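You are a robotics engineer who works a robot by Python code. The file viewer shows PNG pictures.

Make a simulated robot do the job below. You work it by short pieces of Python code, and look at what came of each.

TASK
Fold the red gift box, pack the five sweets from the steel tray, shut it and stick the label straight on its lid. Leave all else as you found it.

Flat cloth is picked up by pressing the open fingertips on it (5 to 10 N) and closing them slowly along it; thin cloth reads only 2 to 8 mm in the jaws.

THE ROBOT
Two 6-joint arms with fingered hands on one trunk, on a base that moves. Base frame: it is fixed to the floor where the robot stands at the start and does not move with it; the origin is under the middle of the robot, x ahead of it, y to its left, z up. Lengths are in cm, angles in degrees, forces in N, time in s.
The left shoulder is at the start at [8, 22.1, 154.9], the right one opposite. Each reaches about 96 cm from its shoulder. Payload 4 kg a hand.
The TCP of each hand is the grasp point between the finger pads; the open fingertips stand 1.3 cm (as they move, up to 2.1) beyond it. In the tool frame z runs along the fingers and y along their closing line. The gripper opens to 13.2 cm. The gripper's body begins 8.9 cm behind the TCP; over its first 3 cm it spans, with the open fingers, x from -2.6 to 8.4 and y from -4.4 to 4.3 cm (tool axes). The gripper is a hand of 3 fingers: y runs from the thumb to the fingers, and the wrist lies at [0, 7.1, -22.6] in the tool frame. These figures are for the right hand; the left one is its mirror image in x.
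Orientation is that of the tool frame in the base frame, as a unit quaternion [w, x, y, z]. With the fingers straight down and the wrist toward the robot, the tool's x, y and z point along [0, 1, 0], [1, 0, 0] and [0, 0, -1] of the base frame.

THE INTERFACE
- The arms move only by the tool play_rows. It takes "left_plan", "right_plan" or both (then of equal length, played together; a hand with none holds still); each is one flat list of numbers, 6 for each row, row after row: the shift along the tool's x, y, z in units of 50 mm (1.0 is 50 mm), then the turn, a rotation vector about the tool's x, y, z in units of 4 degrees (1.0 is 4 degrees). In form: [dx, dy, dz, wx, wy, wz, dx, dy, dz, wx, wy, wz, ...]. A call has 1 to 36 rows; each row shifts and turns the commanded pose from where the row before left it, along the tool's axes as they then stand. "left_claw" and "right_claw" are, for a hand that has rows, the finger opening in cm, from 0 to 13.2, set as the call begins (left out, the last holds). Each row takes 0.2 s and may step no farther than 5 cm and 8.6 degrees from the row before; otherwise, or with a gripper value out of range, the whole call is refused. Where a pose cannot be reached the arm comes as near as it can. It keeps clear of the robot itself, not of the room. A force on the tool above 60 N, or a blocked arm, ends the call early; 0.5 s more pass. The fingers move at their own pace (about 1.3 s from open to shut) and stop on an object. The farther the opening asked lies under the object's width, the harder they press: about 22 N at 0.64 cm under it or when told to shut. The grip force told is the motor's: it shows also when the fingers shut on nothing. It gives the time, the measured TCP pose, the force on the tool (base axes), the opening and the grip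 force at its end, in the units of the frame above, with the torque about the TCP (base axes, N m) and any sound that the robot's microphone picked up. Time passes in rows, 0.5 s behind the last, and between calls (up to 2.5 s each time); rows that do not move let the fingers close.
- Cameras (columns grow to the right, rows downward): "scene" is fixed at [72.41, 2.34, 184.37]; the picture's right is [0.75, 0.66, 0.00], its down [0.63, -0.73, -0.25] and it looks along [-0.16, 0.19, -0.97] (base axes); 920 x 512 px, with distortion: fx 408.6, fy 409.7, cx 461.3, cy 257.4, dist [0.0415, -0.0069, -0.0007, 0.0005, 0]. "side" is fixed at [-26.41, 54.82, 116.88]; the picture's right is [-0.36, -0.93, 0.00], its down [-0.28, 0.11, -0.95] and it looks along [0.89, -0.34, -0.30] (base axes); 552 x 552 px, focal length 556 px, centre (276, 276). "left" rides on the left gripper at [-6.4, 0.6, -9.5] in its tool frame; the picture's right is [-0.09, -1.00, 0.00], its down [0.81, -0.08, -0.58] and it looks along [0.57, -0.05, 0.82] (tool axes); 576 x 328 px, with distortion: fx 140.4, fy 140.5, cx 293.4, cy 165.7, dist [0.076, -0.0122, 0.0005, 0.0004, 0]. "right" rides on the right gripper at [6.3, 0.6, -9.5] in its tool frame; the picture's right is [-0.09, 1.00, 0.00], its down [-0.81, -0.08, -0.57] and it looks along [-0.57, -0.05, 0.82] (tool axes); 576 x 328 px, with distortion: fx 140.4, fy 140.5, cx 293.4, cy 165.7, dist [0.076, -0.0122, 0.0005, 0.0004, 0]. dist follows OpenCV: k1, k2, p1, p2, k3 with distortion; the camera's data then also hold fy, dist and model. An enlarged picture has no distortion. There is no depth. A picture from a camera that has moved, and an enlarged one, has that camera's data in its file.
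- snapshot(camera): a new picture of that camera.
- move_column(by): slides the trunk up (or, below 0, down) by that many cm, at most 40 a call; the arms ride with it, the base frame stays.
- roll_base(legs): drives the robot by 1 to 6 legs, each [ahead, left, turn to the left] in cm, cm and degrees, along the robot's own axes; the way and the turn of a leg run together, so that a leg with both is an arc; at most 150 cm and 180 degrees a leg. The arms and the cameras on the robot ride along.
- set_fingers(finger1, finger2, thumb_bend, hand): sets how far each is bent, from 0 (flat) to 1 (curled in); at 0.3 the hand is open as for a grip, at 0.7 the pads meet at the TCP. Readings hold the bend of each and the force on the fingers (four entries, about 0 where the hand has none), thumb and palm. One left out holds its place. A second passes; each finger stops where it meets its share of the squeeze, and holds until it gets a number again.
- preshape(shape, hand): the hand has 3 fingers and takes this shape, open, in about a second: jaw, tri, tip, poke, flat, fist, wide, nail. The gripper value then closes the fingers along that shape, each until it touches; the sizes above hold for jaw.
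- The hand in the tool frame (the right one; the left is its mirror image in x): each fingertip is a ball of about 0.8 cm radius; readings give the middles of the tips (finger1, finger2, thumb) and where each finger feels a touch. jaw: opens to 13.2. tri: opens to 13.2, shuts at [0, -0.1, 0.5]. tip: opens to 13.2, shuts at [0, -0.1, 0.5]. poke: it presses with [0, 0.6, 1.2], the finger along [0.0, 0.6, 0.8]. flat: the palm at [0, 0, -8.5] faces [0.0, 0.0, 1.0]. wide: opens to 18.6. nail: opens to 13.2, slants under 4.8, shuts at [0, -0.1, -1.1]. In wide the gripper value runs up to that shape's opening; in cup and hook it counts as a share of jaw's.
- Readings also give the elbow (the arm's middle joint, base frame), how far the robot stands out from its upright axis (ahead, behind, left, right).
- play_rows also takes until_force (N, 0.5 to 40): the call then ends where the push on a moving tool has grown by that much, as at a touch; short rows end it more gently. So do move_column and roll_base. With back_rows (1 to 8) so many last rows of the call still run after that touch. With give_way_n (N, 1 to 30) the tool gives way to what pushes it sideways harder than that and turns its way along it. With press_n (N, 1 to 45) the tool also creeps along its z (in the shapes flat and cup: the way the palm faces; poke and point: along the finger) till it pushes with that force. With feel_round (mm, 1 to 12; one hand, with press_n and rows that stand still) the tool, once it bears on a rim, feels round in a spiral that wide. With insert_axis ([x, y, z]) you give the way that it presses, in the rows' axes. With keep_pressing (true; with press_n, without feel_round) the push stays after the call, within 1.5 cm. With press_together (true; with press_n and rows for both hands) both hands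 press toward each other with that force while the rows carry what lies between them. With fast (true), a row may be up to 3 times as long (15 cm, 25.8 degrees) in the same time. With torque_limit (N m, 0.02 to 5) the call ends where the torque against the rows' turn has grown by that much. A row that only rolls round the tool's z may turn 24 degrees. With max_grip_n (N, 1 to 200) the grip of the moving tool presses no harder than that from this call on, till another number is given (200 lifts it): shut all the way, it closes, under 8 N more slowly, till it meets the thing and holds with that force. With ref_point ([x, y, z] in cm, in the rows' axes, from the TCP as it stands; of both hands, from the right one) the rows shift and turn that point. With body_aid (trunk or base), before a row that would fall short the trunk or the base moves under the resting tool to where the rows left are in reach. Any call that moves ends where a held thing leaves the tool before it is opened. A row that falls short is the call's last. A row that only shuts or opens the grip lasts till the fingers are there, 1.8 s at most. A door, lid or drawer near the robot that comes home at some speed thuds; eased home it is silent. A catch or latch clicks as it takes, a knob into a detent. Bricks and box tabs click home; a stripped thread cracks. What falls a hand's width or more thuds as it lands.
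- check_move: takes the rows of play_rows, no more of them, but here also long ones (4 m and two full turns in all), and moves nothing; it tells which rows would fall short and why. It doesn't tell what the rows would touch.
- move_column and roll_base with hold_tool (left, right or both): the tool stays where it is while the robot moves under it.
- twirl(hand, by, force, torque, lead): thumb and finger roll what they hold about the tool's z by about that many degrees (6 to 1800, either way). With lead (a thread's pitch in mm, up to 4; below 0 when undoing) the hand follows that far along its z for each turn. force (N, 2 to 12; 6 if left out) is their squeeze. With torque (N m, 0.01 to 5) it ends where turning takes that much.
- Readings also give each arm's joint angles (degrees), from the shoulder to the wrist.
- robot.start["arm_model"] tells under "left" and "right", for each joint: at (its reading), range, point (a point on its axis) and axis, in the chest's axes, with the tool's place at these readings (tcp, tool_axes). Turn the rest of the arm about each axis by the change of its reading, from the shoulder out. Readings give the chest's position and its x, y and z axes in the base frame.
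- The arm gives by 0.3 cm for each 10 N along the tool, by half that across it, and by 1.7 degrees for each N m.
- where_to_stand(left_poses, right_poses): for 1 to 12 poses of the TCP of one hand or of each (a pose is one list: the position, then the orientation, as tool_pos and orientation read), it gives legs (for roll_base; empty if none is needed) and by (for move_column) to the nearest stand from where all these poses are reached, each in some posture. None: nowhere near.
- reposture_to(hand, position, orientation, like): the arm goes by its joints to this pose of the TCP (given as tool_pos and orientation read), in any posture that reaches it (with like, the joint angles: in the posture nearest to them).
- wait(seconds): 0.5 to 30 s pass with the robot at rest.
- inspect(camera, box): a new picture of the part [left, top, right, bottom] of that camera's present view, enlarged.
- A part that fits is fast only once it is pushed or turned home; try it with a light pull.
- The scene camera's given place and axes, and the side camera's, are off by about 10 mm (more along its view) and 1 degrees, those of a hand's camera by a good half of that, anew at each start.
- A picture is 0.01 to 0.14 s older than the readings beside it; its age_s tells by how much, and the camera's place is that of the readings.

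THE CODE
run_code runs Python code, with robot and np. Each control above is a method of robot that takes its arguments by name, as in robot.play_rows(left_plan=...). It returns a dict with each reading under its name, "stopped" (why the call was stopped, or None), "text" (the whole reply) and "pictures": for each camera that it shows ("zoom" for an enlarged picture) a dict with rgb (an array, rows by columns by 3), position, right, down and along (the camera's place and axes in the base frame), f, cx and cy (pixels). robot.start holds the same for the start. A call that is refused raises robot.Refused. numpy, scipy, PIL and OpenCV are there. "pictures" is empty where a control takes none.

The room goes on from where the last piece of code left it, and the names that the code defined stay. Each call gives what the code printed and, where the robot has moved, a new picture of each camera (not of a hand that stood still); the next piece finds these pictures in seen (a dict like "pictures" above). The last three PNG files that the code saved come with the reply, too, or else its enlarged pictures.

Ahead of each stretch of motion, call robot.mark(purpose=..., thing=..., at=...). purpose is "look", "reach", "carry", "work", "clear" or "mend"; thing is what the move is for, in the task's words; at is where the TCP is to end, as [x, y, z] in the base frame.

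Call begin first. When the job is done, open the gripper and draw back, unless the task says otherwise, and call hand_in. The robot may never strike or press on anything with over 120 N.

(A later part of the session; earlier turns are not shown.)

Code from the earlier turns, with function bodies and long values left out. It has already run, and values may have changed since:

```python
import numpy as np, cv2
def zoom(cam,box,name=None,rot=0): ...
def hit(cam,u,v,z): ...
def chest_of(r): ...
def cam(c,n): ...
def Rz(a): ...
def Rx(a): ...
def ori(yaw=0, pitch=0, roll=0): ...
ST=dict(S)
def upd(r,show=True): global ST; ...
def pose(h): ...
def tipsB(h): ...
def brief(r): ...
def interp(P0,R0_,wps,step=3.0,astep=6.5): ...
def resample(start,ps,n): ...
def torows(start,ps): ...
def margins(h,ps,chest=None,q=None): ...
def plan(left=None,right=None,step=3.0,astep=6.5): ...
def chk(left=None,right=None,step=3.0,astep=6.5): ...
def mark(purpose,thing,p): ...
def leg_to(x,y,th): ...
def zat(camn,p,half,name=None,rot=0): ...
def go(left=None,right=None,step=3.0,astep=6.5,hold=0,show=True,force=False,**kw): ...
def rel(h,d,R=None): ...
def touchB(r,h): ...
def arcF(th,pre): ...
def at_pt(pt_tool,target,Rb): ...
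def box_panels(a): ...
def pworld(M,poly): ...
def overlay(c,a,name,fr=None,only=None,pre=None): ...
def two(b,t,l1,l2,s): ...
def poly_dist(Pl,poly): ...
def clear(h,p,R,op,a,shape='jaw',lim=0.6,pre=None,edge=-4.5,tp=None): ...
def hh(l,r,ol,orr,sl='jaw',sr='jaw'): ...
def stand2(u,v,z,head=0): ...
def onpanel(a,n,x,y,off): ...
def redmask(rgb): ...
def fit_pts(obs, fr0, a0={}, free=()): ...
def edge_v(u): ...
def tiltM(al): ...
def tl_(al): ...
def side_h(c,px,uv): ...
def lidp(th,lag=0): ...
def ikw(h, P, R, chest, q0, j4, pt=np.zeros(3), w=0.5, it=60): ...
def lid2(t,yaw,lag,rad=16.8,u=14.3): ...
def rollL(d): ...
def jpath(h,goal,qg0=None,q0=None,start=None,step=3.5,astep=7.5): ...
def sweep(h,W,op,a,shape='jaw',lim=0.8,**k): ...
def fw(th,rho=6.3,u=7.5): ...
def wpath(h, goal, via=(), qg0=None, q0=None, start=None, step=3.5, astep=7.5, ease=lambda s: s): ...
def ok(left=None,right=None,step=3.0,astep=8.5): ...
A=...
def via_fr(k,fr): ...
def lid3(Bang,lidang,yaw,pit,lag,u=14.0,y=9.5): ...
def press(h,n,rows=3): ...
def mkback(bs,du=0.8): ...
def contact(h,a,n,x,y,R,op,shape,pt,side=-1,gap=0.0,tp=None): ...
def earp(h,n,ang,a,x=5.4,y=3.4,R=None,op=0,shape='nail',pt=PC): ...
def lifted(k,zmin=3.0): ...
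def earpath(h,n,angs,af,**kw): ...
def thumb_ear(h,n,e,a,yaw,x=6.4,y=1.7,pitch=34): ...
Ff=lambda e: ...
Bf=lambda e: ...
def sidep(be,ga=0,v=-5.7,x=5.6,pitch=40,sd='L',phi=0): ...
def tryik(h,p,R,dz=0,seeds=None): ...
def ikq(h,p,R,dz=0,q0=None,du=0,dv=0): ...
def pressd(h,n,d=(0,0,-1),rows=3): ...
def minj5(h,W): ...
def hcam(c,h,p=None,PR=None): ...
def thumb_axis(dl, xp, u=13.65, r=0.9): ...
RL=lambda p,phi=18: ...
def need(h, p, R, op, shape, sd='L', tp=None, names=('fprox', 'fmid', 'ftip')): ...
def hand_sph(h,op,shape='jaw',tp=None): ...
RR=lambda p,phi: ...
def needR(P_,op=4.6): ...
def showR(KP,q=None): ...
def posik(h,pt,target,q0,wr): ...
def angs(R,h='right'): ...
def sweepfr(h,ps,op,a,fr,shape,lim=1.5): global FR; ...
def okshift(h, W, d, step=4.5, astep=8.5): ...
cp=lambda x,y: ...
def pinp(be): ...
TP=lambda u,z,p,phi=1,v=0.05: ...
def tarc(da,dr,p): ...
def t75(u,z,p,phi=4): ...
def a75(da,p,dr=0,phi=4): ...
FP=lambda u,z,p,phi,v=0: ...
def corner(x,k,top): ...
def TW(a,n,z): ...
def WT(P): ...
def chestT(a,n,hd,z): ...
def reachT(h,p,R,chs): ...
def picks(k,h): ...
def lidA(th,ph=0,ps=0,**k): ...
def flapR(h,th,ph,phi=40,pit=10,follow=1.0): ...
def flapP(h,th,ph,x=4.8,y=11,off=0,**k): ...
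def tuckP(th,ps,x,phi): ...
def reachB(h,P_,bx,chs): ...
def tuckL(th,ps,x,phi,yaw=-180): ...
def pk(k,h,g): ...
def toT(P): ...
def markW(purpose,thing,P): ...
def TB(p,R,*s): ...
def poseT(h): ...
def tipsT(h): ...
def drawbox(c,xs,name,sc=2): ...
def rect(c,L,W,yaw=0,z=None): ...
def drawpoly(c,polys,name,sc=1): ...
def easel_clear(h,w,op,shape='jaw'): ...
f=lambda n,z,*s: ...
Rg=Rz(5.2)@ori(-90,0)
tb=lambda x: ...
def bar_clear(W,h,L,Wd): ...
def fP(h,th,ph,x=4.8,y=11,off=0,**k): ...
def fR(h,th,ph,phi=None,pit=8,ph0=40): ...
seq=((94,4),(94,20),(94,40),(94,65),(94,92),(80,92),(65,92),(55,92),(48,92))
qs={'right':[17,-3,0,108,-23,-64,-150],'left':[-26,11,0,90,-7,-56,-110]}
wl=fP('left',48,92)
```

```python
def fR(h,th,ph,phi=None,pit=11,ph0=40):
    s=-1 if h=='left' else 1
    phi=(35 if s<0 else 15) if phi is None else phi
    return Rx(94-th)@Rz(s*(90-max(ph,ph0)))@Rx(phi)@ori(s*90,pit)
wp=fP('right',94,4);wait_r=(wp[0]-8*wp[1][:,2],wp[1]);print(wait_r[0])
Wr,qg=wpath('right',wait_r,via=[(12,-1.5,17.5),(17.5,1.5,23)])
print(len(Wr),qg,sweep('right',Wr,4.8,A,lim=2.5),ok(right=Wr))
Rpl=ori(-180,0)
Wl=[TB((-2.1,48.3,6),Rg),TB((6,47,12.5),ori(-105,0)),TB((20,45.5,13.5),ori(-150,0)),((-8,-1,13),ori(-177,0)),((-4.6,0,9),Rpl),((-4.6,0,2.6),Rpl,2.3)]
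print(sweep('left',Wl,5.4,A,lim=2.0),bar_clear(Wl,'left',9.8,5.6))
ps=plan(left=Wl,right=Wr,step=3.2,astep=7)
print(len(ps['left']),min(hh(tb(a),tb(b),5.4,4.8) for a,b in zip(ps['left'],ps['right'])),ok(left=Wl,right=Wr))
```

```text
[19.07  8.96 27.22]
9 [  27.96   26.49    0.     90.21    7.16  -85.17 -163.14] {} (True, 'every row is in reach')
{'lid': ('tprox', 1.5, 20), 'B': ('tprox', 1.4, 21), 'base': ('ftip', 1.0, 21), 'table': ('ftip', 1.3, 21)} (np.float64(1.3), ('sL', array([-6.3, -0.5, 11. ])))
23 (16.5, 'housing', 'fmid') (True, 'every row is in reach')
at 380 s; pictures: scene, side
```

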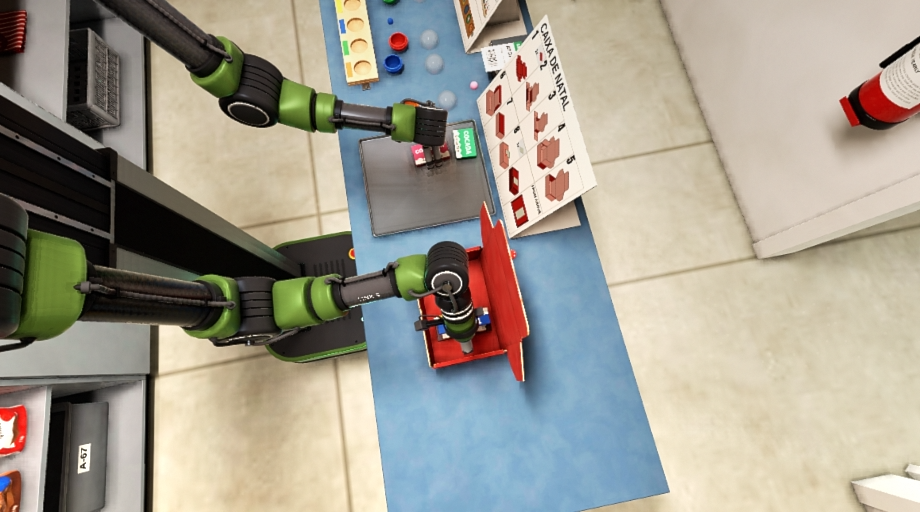

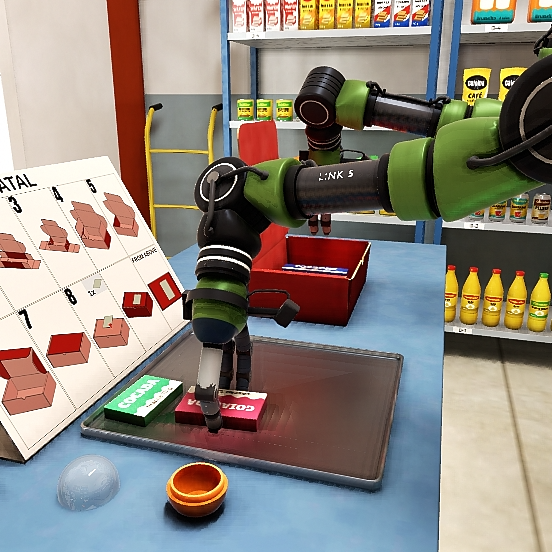

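```python
Wl=[TB((-2.1,48.3,6),Rg),TB((6,47,12.5),ori(-105,0)),TB((20,45.5,13.5),ori(-150,0)),((-6.5,-1,13),ori(-177,0)),((-4.6,-0.4,9.5),Rpl),((-4.6,-0.4,2.6),Rpl,2.3)]
print(bar_clear(Wl,'left',9.8,5.6))
mark('carry','goiabada',(-4.6,-0.4,1.7))
r=go(left=Wl,right=Wr,step=3.2,astep=7)
if not r['stopped'] and ST['left_opening']>4.8:
    r=go(left=[((-4.6,-0.4,1.4),Rpl)],step=0.6,until_force=3)
```

```text
(np.float64(1.9), ('sL', array([-5.2, -0.6, 10.7])))
t 385.7 stopped: None
  left tcp [-4.52 -0.44  2.74] F [ 0.09 -1.94 -1.8 ] open 5.35 grip 11.4 ff [5.6, 5.7, 0.0, 0.1, 11.4, 0.0] q [ -50   34    0   37  -40  -50 -108]
  right tcp [19.23  8.9  27.2 ] F [ 0.18 -0.24  0.9 ] open 4.86 grip 0.1 ff [0.1, 0.0, 0.0, 0.0, 0.0, 0.0] q [  28   26    0   92    7  -86 -163]
    left_touch : [[-1.24, 3.04, 0.57], [1.11, 3.01, 0.47], [0.0, -2.91, 0.47]]
    left joints allow a turn about the tool's z of : [40.0, -20.0]
    right joints allow a turn about the tool's z of : [70.0, -10.0]
t 387.1 stopped: stopped in row 3 (left hand): the force on the tool changed by as much as was asked; the commanded pose now lies on the row's line, as far along as the tool got
  left tcp [-4.48 -0.52  1.77] F [ 0.08 -0.44 -0.3 ] open 5.36 grip 12.6 ff [6.1, 6.1, 0.0, 0.1, 12.3, 0.0] q [ -50   35    0   32  -42  -48 -106]
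  right tcp [19.21  8.97 27.11] F [ 0.06 -0.08  0.3 ] open 4.86 grip 0.2 ff [0.0, 0.1, 0.0, 0.0, 0.0, 0.0] q [  28   26    0   92    7  -86 -163]
    left_touch : [[-1.18, 2.93, 0.43], [1.1, 2.88, 0.49], [0.04, -2.91, 0.43]]
    left joints allow a turn about the tool's z of : [40.0, -10.0]
    stopped in row 3 (left hand) : the force on the tool changed by as much as was asked; the commanded pose now lies on the row's line, as far along as the tool got
at 387 s; pictures: scene, right, left, side
```

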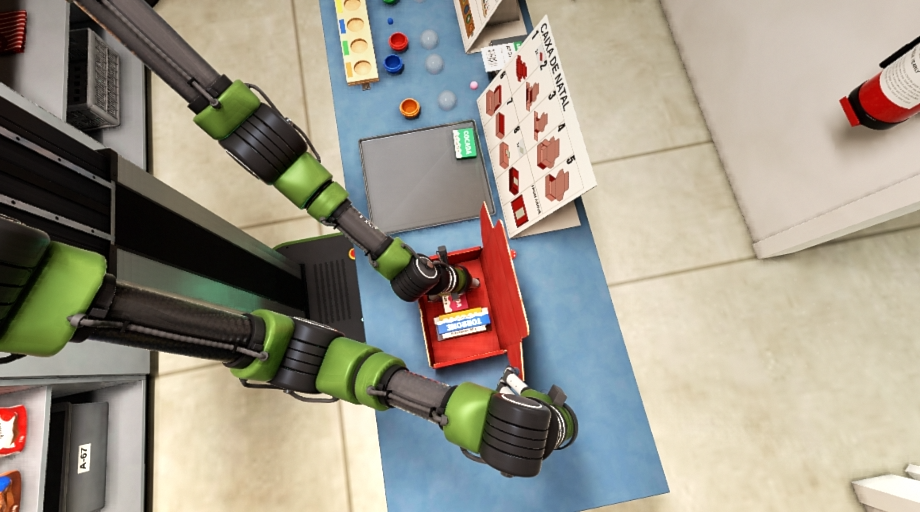

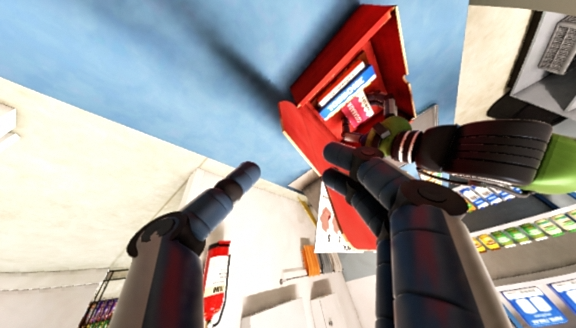

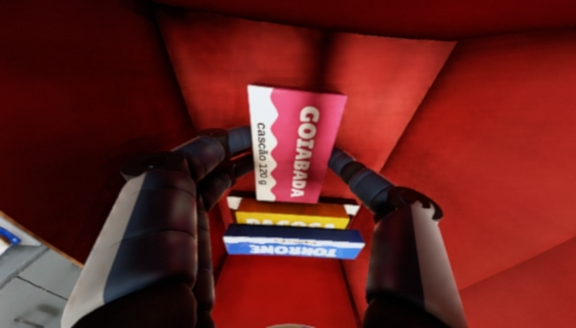

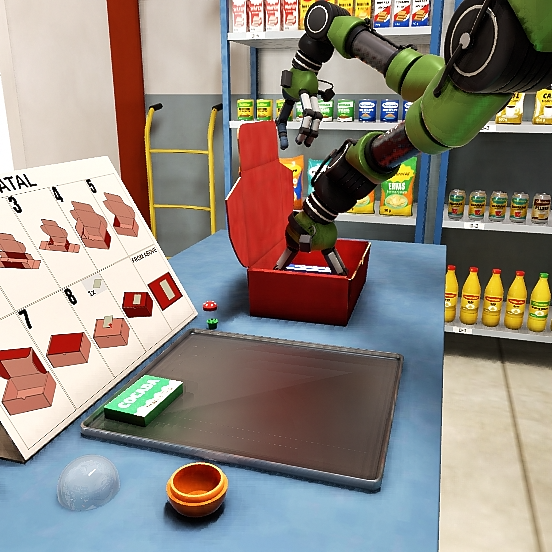

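```python
Rc=Rz(-4.3)@ori(-90,0)
W1=[((-4.6,-0.5,11.5),Rpl)]
W2=[((-9,-1.5,13),ori(-175,0)),TB((19,46,13),ori(-150,0)),TB((3,53,11),ori(-105,0)),TB((-2.75,58.05,5.4),Rc)]
s1=sweep('left',W1+W2,9.8,A,lim=2.0);print(s1)
print(min(easel_clear('left',tb(x),9.8) for x in plan(left=W1+W2)['left']),ok(left=W1+W2))
cs=cam(seen['scene'],'scene');zt=zoom('scene',[430,110,500,170],'z1.png')
```

```text
{'F': ('ftip', 1.4, 0), 'B': ('tprox', 1.6, 0), 'lid': ('tprox', 1.4, 0)}
(6.3, 'ftip') (True, 'every row is in reach')
at 387 s; pictures: scene, side, z1.png
```

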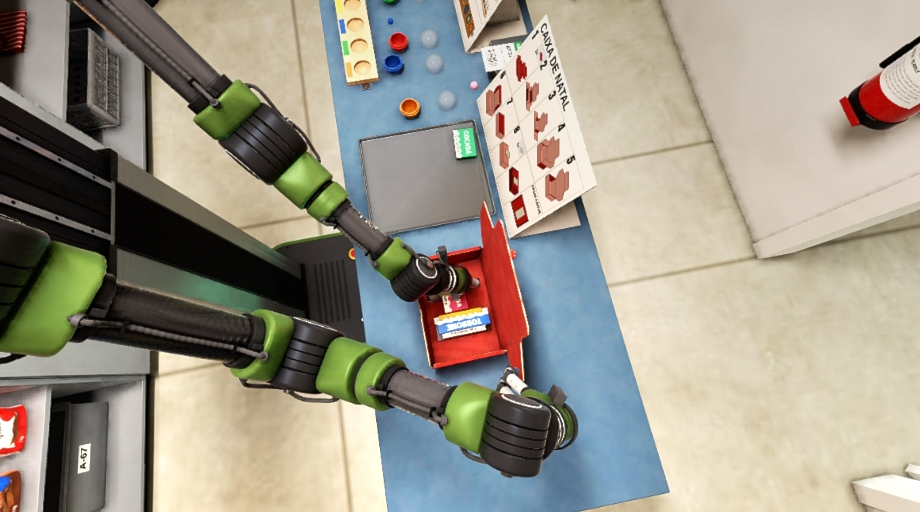

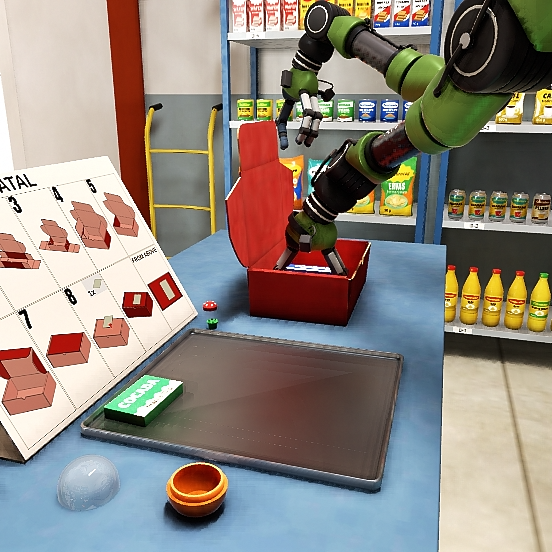

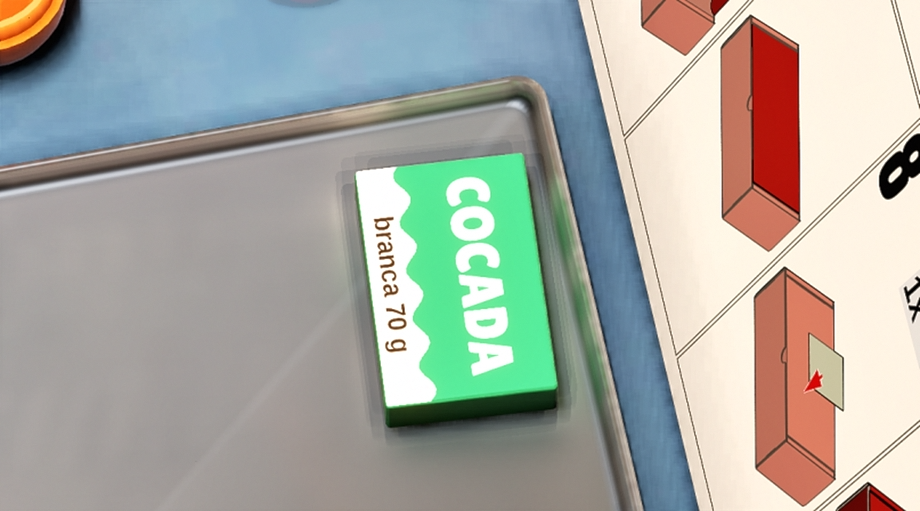

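```python
zc=cam(zt,'scene')
for nm,px,zz in(('L',(440,162),1.85),('R',(470,397),1.85),('rim in',(430,113),0.5),('rim top',(430,97),1.1)): print(nm,WT(hit(zc,*px,82+zz)))
mark('clear','goiabada',W1[0][0])
r=robot.play_rows(left_plan=[0.]*6,left_claw=7.0);upd(r,show=False)
mark('reach','cocada',W2[-1][0])
r=go(left=W1+W2,step=3.5,astep=7.5,left_claw=9.9)
print(tipsT('left'))
```

```text
L [-7.09 58.38  1.85]
R [ 1.29 57.7   1.85]
rim in [-9.76 58.58  0.5 ]
rim top [-9.96 58.62  1.1 ]
t 393.9 stopped: None
  left tcp [-43.91  10.75   5.34] F [-0.03 -0.78  0.1 ] open 9.83 grip 0.0 ff [0.1, 0.0, 0.1, 0.0, 0.1, 0.0] q [-10  27   0  53 -40 -86 -79]
  right tcp [19.18  8.86 27.17] F [-0.06  0.58  0.1 ] open 4.86 grip 0.1 ff [0.0, 0.0, 0.0, 0.1, 0.0, 0.0] q [  28   26    0   92    7  -86 -163]
    left joints allow a turn about the tool's z of : [80.0, -50.0]
[[ 2.96 56.34  4.79]
 [ 3.21 58.7   4.82]
 [-8.52 58.43  5.01]]
at 394 s; pictures: scene, left, side
```

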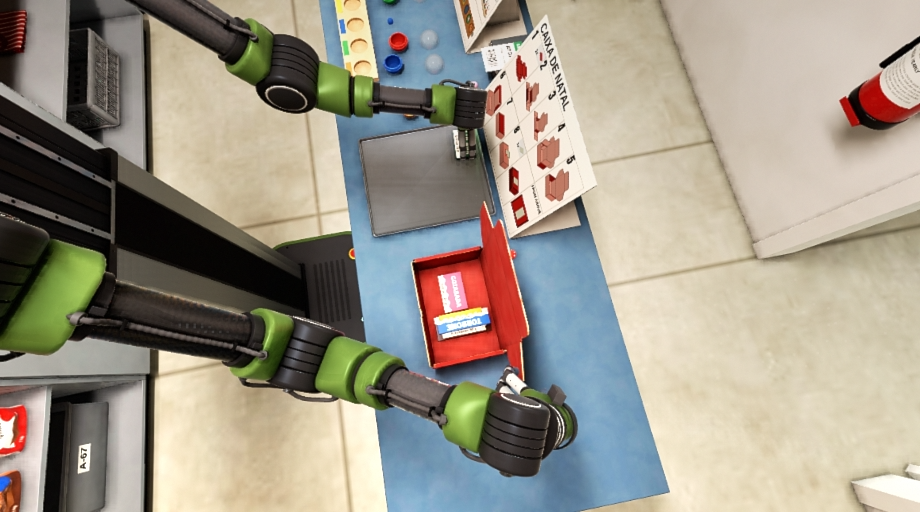

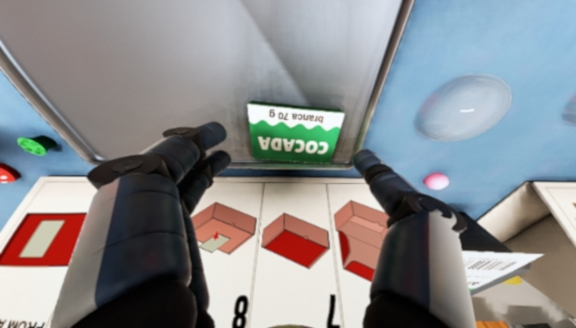

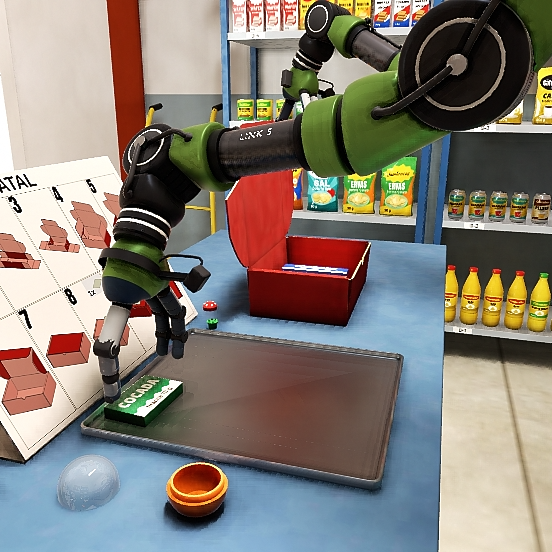

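```python
rawl3=robot.snapshot(camera='left')['pictures']['left'];PRl3=pose('left');tipsl3=tipsB('left')
zl3=zoom('left',[430,215,570,295],'z1.png')
zl3b=zoom('left',[190,70,400,190],'z2.png')
w=TB((-2.85,58.05,1.9),Rc)
r=go(left=[w],step=1.7)
if not r['stopped']:
    r=robot.play_rows(left_plan=[0.]*6,left_claw=0,max_grip_n=12);upd(r)
print(poseT('left')[0],tipsT('left'))
rawl4=robot.snapshot(camera='left')['pictures']['left'];PRl4=pose('left');tipsl4=tipsB('left')
zl4=zoom('left',[430,235,570,315],'z3.png')
```

```text
t 396.0 stopped: None
  left tcp [-44.2   10.81   2.13] F [0.22 0.04 0.2 ] open 9.83 grip 0.1 ff [0.0, 0.1, 0.0, 0.0, 0.0, 0.0] q [-10  30   0  42 -40 -80 -74]
  right tcp [19.18  8.85 27.17] F [-1.1  -0.21  0.  ] open 4.86 grip 0.0 ff [0.0, 0.0, 0.1, 0.0, 0.0, 0.0] q [  28   26    0   92    8  -86 -163]
    left joints allow a turn about the tool's z of : [80.0, -20.0]
t 397.4 stopped: None
  left tcp [-44.17  10.79   1.99] F [0.7 0.4 0.1] open 7.82 grip 12.0 ff [5.8, 6.3, 0.0, 0.0, 12.4, 0.1] q [-10  30   0  42 -40 -80 -74]
  right tcp [19.18  8.86 27.17] F [0.4 0.3 0.3] open 4.86 grip 0.1 ff [0.1, 0.1, 0.0, 0.0, 0.1, 0.0] q [  28   26    0   92    8  -86 -163]
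    left_mean force : [0.09, 0.15, -0.07]
    left_touch : [[-1.24, 4.31, 0.5], [1.18, 4.3, 0.5], [0.05, -4.21, 0.34]]
    right_mean force : [0.07, -0.11, -0.05]
    left joints allow a turn about the tool's z of : [80.0, -20.0]
[-2.88 58.04  1.99] [[ 1.9  56.48  1.47]
 [ 2.15 58.9   1.53]
 [-7.66 58.39  1.67]]
at 397 s; pictures: scene, left, side, z1.png, z2.png, z3.png
```

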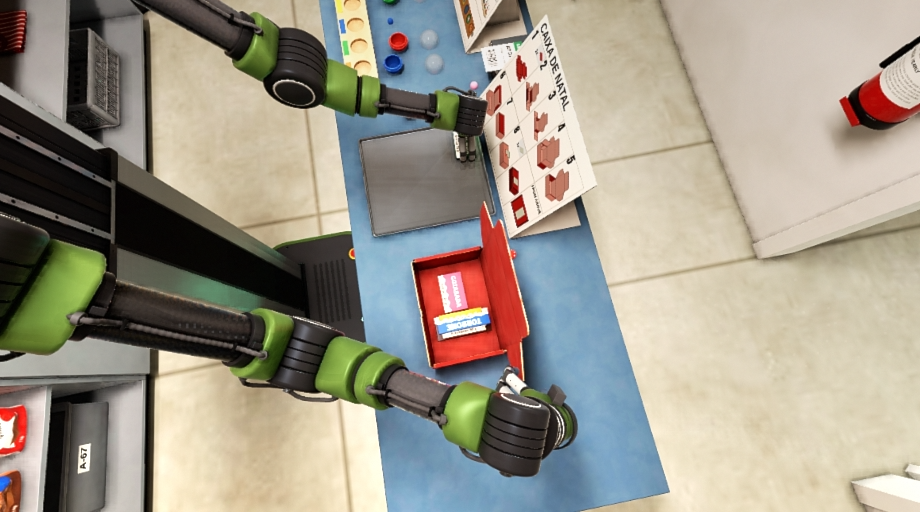

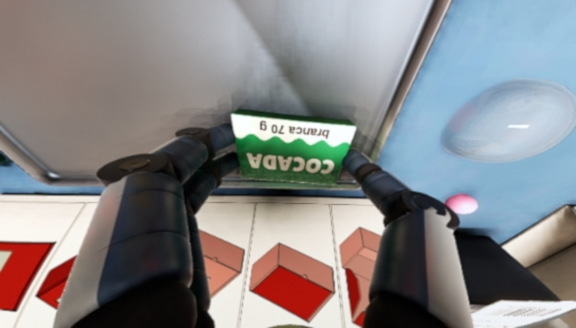

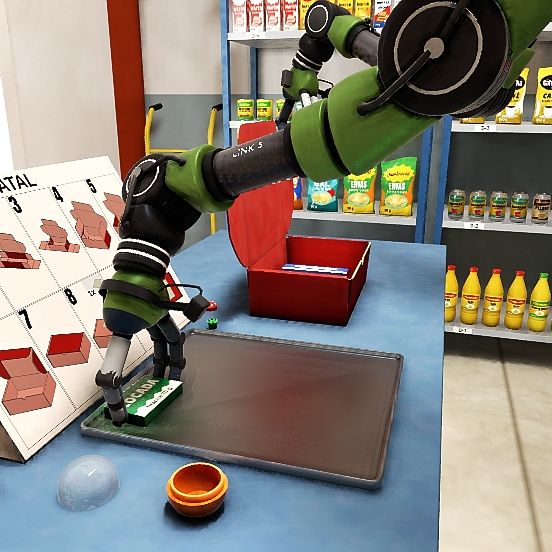

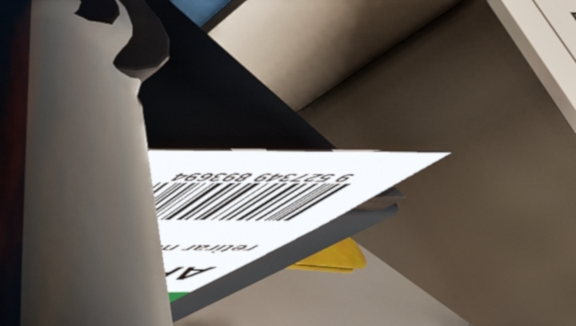

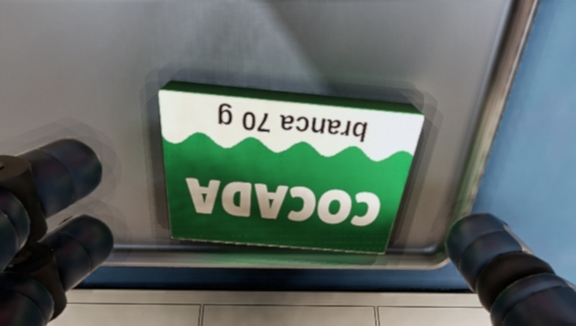

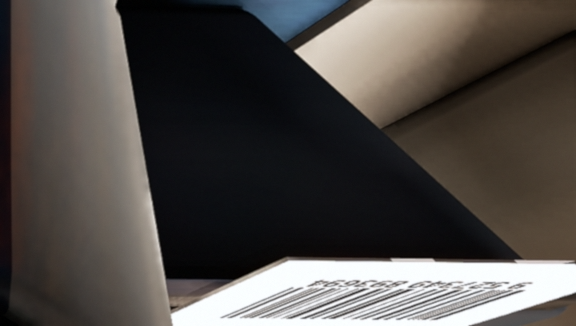

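```python
Wl=[TB((-2.8,57.6,5.5),Rc),TB((4,52,12),ori(-106,0)),TB((20,45.5,13.5),ori(-150,0)),((-7,-1,13),ori(-177,0)),((-4.4,-0.5,10),Rpl),((-4.4,-0.5,4.2),Rpl,2.0)]
s1=sweep('left',Wl,7.9,A,lim=1.2);print(s1,bar_clear(Wl,'left',5.6,8.5))
assert not s1
mark('carry','cocada',(-4.4,-0.5,3.3))
r=go(left=Wl,step=3.0,astep=6.5)
if not r['stopped'] and ST['left_opening']>7:
    r=go(left=[((-4.4,-0.5,2.95),Rpl)],step=0.6,until_force=3)
```

```text
{} (np.float64(3.1), ('sL', array([-8.4, -1.1, 13. ])))
t 402.7 stopped: None
  left tcp [-4.56 -0.59  4.08] F [ 0.08 -0.44 -0.7 ] open 7.81 grip 12.5 ff [5.9, 6.3, 0.0, 0.0, 12.2, 0.0] q [ -50   31    0   43  -38  -53 -112]
  right tcp [19.2   8.86 27.16] F [ 0.  -0.5 -0.2] open 4.86 grip 0.1 ff [0.0, 0.0, 0.0, 0.0, 0.0, 0.1] q [  28   26    0   92    7  -86 -163]
    left_touch : [[-1.25, 4.32, 0.58], [1.25, 4.31, 0.5], [-0.05, -4.12, 0.39]]
    left joints allow a turn about the tool's z of : [40.0, -20.0]
t 403.9 stopped: stopped in row 2 (left hand): the force on the tool changed by as much as was asked; the commanded pose now lies on the row's line, as far along as the tool got
  left tcp [-4.41 -0.42  3.59] F [-0.77 -0.97  1.2 ] open 7.82 grip 11.8 ff [6.3, 6.7, 0.0, 0.1, 12.5, 0.0] q [ -50   32    0   40  -39  -52 -110]
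  right tcp [19.28  8.95 27.14] F [-0.56  0.08 -0.4 ] open 4.86 grip 0.1 ff [0.1, 0.0, 0.0, 0.1, 0.0, 0.1] q [  28   26    0   92    7  -86 -163]
    left_touch : [[-1.24, 4.3, 0.53], [1.26, 4.28, 0.41], [0.03, -4.2, 0.43]]
    left joints allow a turn about the tool's z of : [40.0, -20.0]
    stopped in row 2 (left hand) : the force on the tool changed by as much as was asked; the commanded pose now lies on the row's line, as far along as the tool got
at 404 s; pictures: scene, left, side
```

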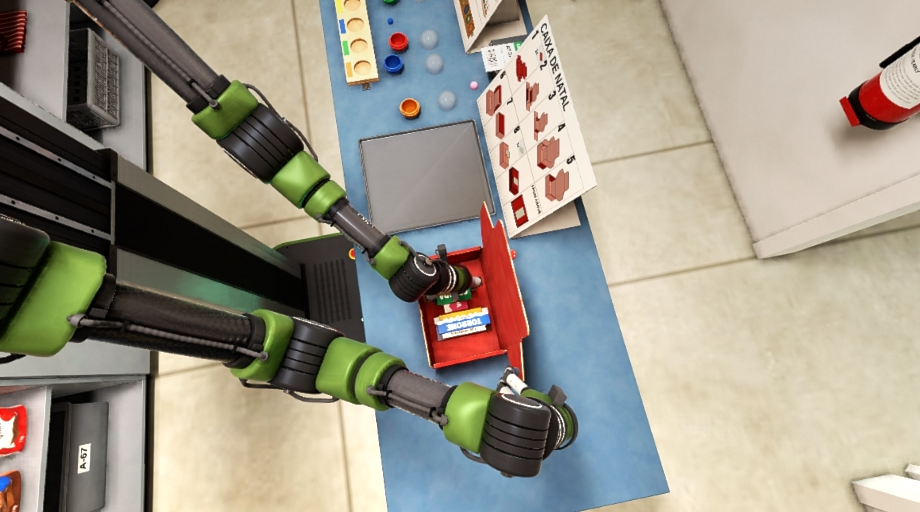

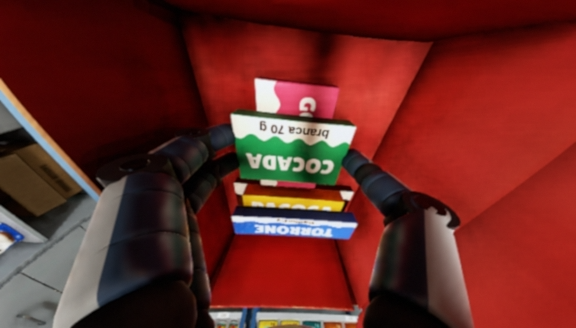

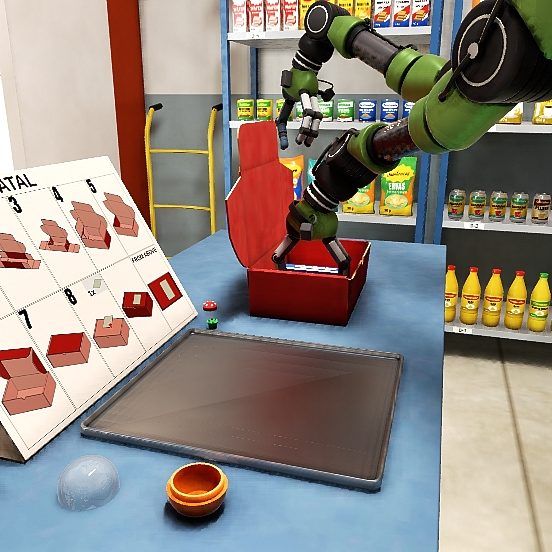

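```python
ch=chest_of(ST)
wp=fP('left',94,0);wait_l=(wp[0]-7*wp[1][:,2],wp[1]);print(wait_l[0])
W1=[((-4.5,-0.6,12),Rpl)]
q1=ikq('left',*W1[0])[0]
W2,qg=wpath('left',wait_l,via=[(-11,-1.5,17.5),(-17.5,2,22.5)],q0=q1,start=W1[0])
print(len(W2),qg,sweep('left',W1+W2,9.2,A,lim=2.0),sweep('left',W1+W2,5,A,lim=2.0),ok(left=W1+W2))
print(min(easel_clear('left',tb(x),9.2) for x in plan(left=W1+W2)['left']))
```

```text
[-20.53   7.83  25.18]
8 [ -23.55   10.77    0.    103.87  -13.03  -72.31 -107.45] {'F': ('fmid', 1.8, 0), 'lid': ('tprox', 1.6, 0), 'dL': ('ttip', 1.9, 8)} {} (True, 'every row is in reach')
(14.7, 'ttip')
at 404 s; pictures: scene, side
```

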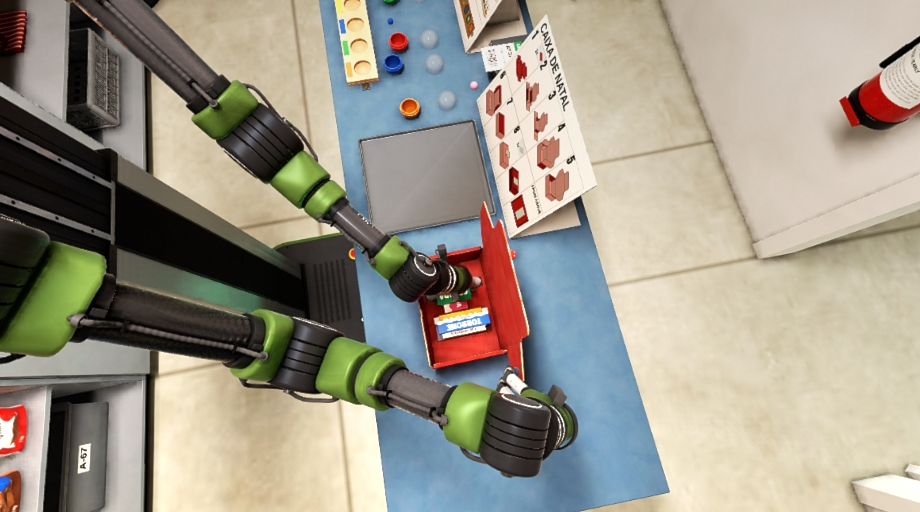

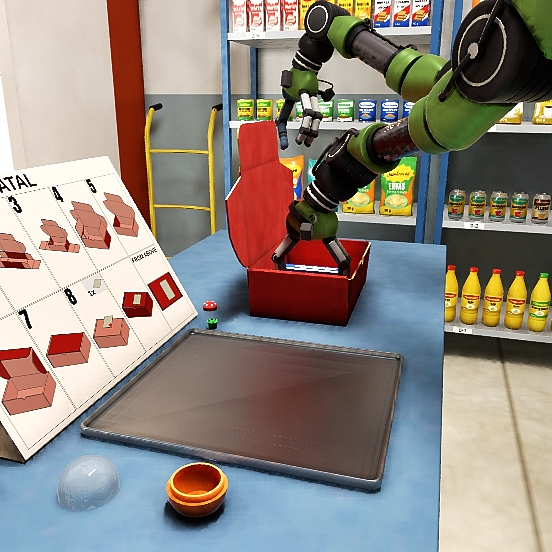

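```python
mark('clear','cocada',W1[0][0])
r=robot.play_rows(left_plan=[0.]*6,left_claw=9.2);upd(r,show=False)
r=go(left=W1,step=3.0,show=False)
assert not r['stopped']
mark('reach','left dust flap of the gift box',wait_l[0])
r=go(left=W2,left_claw=4.8)
C={n:robot.snapshot(camera=n)['pictures'][n] for n in('scene','side')}
z=zat('scene',(0,4,14),95);overlay(z,A,'z1.png')
z2=zat('side',(0,4,16),130);overlay(z2,A,'z2.png')
rr=robot.snapshot(camera='right')['pictures']['right'];zr=hcam(zoom('right',[240,0,440,200]),'right');overlay(zr,A,'z3.png',only=['dR','lid','R','F','tuck'])
```

```text
t 409.7 stopped: None
  left tcp [-20.44   8.17  25.22] F [-0.32  0.26  0.1 ] open 4.72 grip 0.1 ff [0.0, 0.0, 0.1, 0.1, 0.0, 0.0] q [ -24   11    0  104  -13  -72 -107]
  right tcp [19.18  8.97 27.21] F [-0.24 -0.18 -0.4 ] open 4.86 grip 0.1 ff [0.0, 0.0, 0.0, 0.0, 0.1, 0.0] q [  28   26    0   92    7  -86 -163]
    left joints allow a turn about the tool's z of : [50.0, -70.0]
at 410 s; pictures: scene, left, side, z1.png, z2.png, z3.png
```

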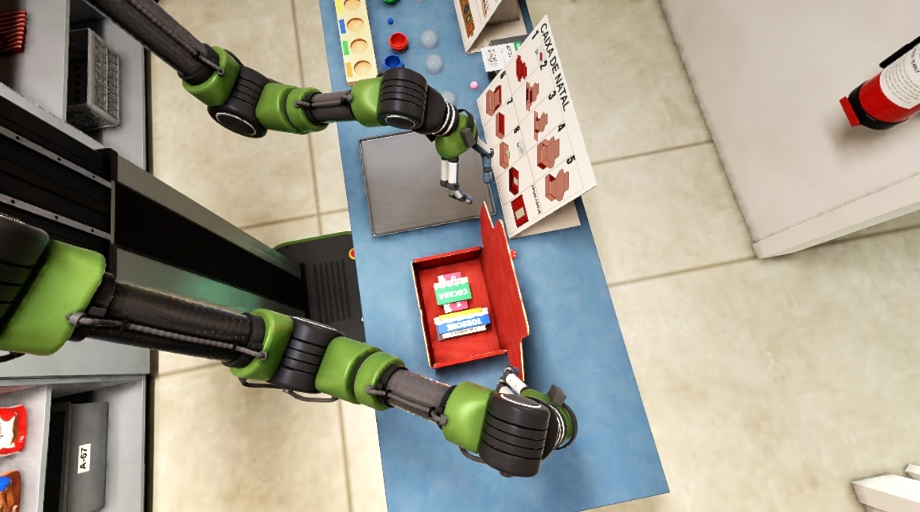

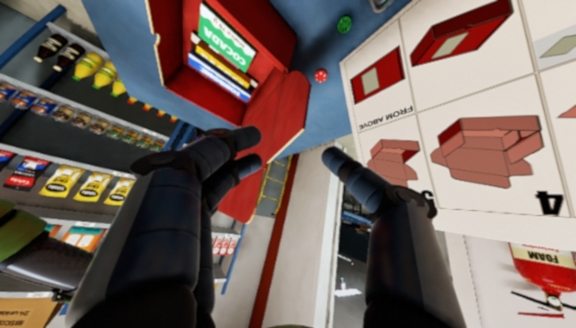

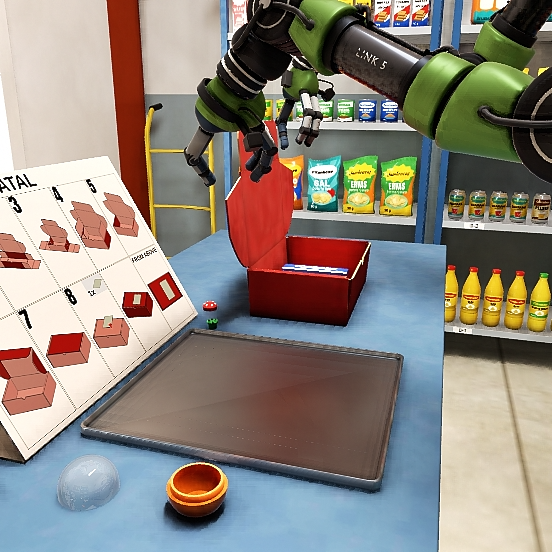

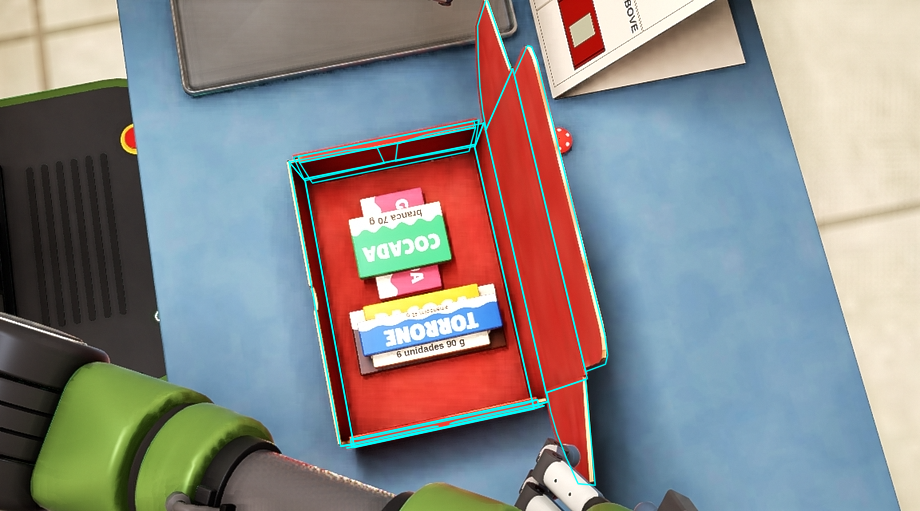

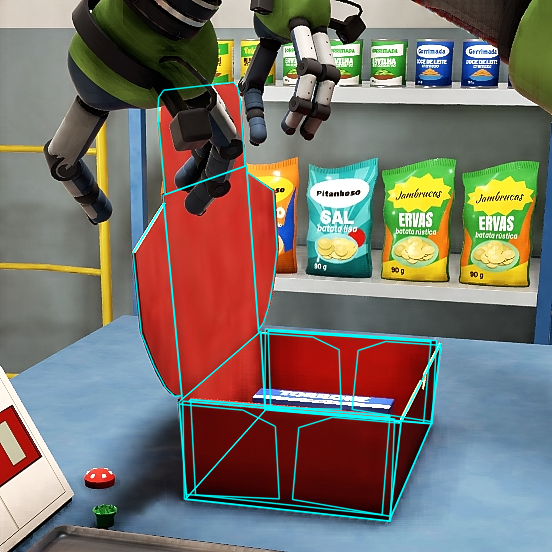

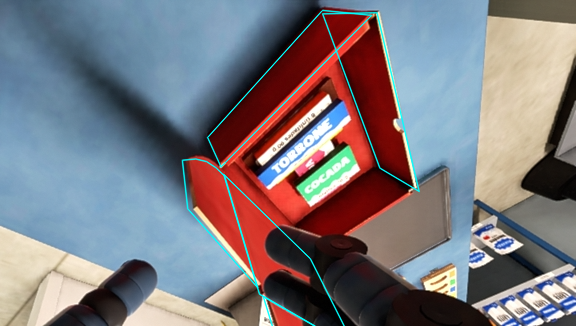

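```python
Ll=fP('left',94,3);Lr=fP('right',94,5)
cl=sweep('left',[Ll],4.8,A,lim=1.0);cr=sweep('right',[Lr],4.8,A,lim=1.0);print(cl,cr)
assert all(v[1]>0.4 for v in list(cl.values())+list(cr.values()))
mark('reach','dust flaps of the gift box',Lr[0])
r=go(left=[Ll],right=[Lr],step=2.2)
if not r['stopped']:
    r=robot.play_rows(left_plan=[0.]*6,right_plan=[0.]*6,left_claw=0,right_claw=0,max_grip_n=14);upd(r)
print(tipsB('left'),tipsB('right'))
C={n:robot.snapshot(camera=n)['pictures'][n] for n in('scene','side')}
z=zat('scene',(0,4,14),95,'z1.png');z2=zat('side',(0,4,16),130,'z2.png')
```

```text
{} {}
t 411.7 stopped: None
  left tcp [-16.83   8.91  19.59] F [ 0.46  0.22 -0.3 ] open 4.72 grip 0.1 ff [0.1, 0.0, 0.0, 0.0, 0.0, 0.1] q [ -28   13    0   92  -17  -64 -101]
  right tcp [16.35  8.68 19.69] F [ 0.19 -0.74  0.  ] open 4.86 grip 0.1 ff [0.0, 0.0, 0.0, 0.1, 0.0, 0.1] q [  26   20    0   87    6  -75 -162]
    left joints allow a turn about the tool's z of : [50.0, -290.0]
    right joints allow a turn about the tool's z of : [90.0, -10.0]
t 414.2 stopped: None
  left tcp [-16.73   9.01  19.46] F [ 0.26  0.32 -0.2 ] open 0.55 grip 13.8 ff [3.7, 6.1, 0.1, 0.0, 9.5, 0.1] q [ -28   13    0   92  -17  -64 -101]
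  right tcp [16.35  8.68 19.66] F [ 0.54 -0.72 -0.6 ] open 0.74 grip 10.0 ff [0.0, 2.6, 0.0, 0.0, 2.9, 0.0] q [  26   20    0   87    6  -75 -162]
    left_mean force : [0.06, -0.16, -0.03]
    left_touch : [[-0.84, -0.37, 0.47], [1.37, 0.73, 0.55], [-0.22, -0.54, 0.21]]
    right_mean force : [0.15, 0.18, 0.01]
    right_touch : [None, [-1.42, 0.7, 0.47], [0.33, -0.62, 0.24]]
    left joints allow a turn about the tool's z of : [50.0, -290.0]
    right joints allow a turn about the tool's z of : [90.0, -10.0]
[[-17.29   8.36  18.63]
 [-15.09   8.77  19.98]
 [-17.18   9.93  19.02]] [[16.9   7.64 18.99]
 [14.51  8.4  19.78]
 [16.9   9.55 19.11]]
at 414 s; pictures: scene, right, left, side, z1.png, z2.png
```

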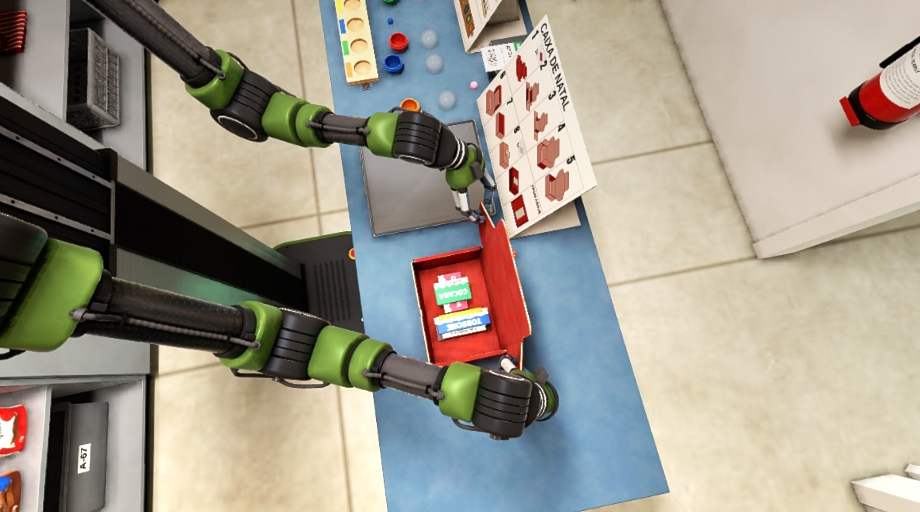

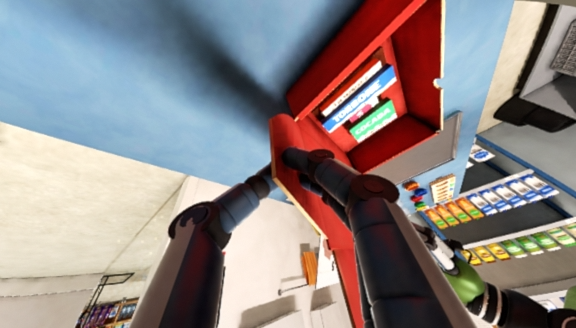

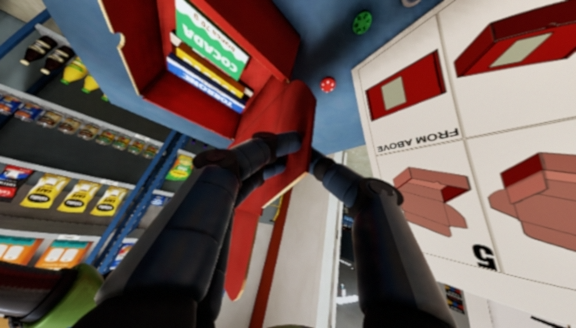

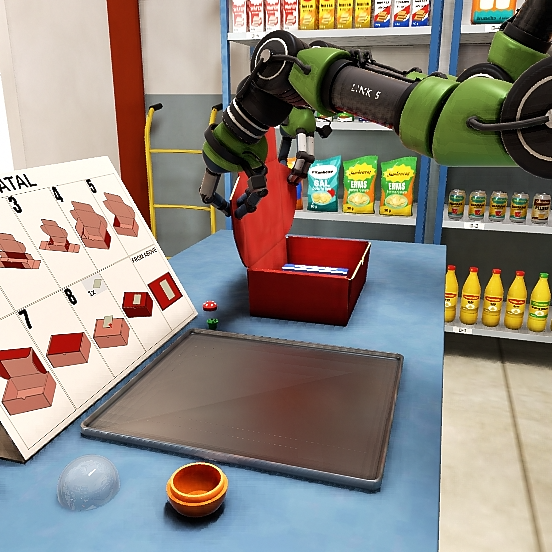

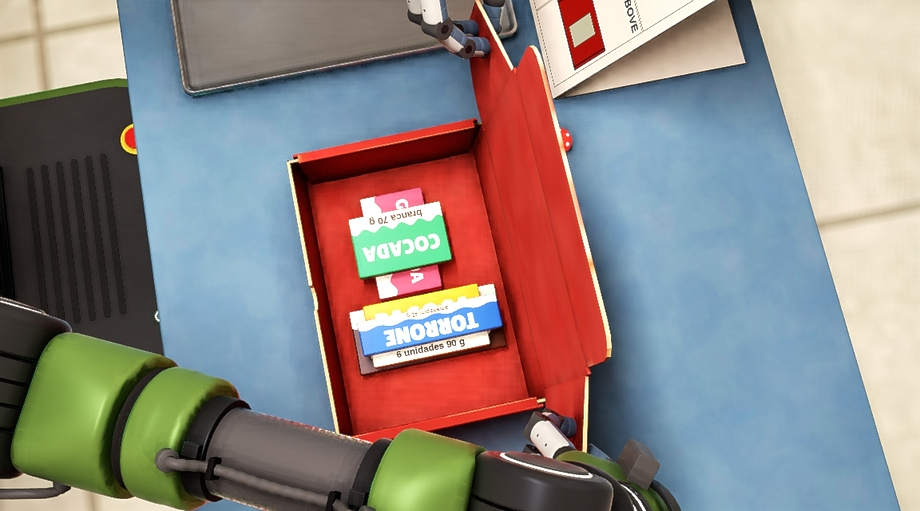

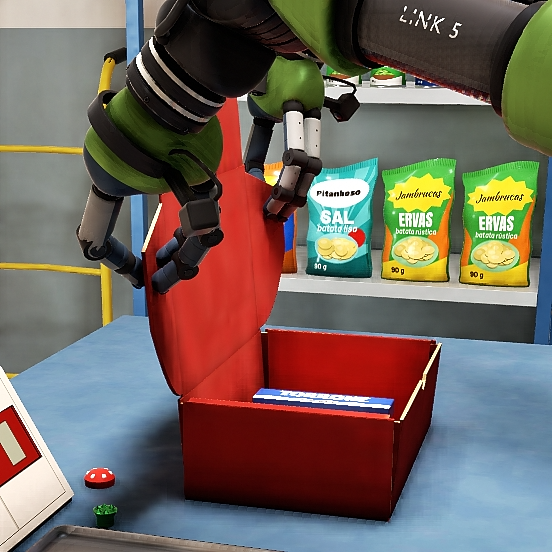

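```python
XL,XR=4.95,4.75
Wl=[fP('left',th,ph,x=XL) for th,ph in((95,20),(94,30),(94,40),(94,50))]
Wr=[fP('right',th,ph,x=XR) for th,ph in((95,20),(94,30),(94,40),(94,50))]
mark('work','dust flaps of the gift box',Wr[-1][0])
r=go(left=Wl,right=Wr,step=1.2,astep=6)
print(tipsB('left'),tipsB('right'))
C={n:robot.snapshot(camera=n)['pictures'][n] for n in('scene','side')}
z=zat('scene',(0,4,14),95);overlay(z,lidA(94,50),'z1.png',only=['lid','dL','dR','F','L','R']);z2=zat('side',(0,4,16),130);overlay(z2,lidA(94,50),'z2.png',only=['lid','dL','dR','L'])
```

```text
t 416.1 stopped: None
  left tcp [-15.2    5.41  19.8 ] F [-4.83  0.73 -1.5 ] open 0.45 grip 14.0 ff [7.5, 1.4, 0.1, 0.0, 12.8, 0.0] q [-35   9   0  97 -28 -72 -84]
  right tcp [15.21  5.95 19.9 ] F [ 4.89 -0.81 -0.9 ] open 0.58 grip 14.1 ff [5.9, 1.9, 0.0, 0.0, 11.4, 0.1] q [  24   15    0   96    0  -78 -151]
    left_touch : [[-1.07, -0.26, 0.38], [1.21, -0.12, 0.3], [0.02, -0.41, 0.32]]
    right_touch : [[1.07, -0.35, 0.34], [-1.21, 0.01, 0.26], [0.11, -0.4, 0.32]]
    left joints allow a turn about the tool's z of : [70.0, -280.0]
    right joints allow a turn about the tool's z of : [70.0, -20.0]
[[-15.4    4.63  18.94]
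 [-14.05   5.83  20.3 ]
 [-15.81   6.23  19.36]] [[15.63  4.89 19.37]
 [13.85  6.44 20.1 ]
 [16.01  6.74 19.51]]
at 416 s; pictures: scene, right, left, side, z1.png, z2.png
```

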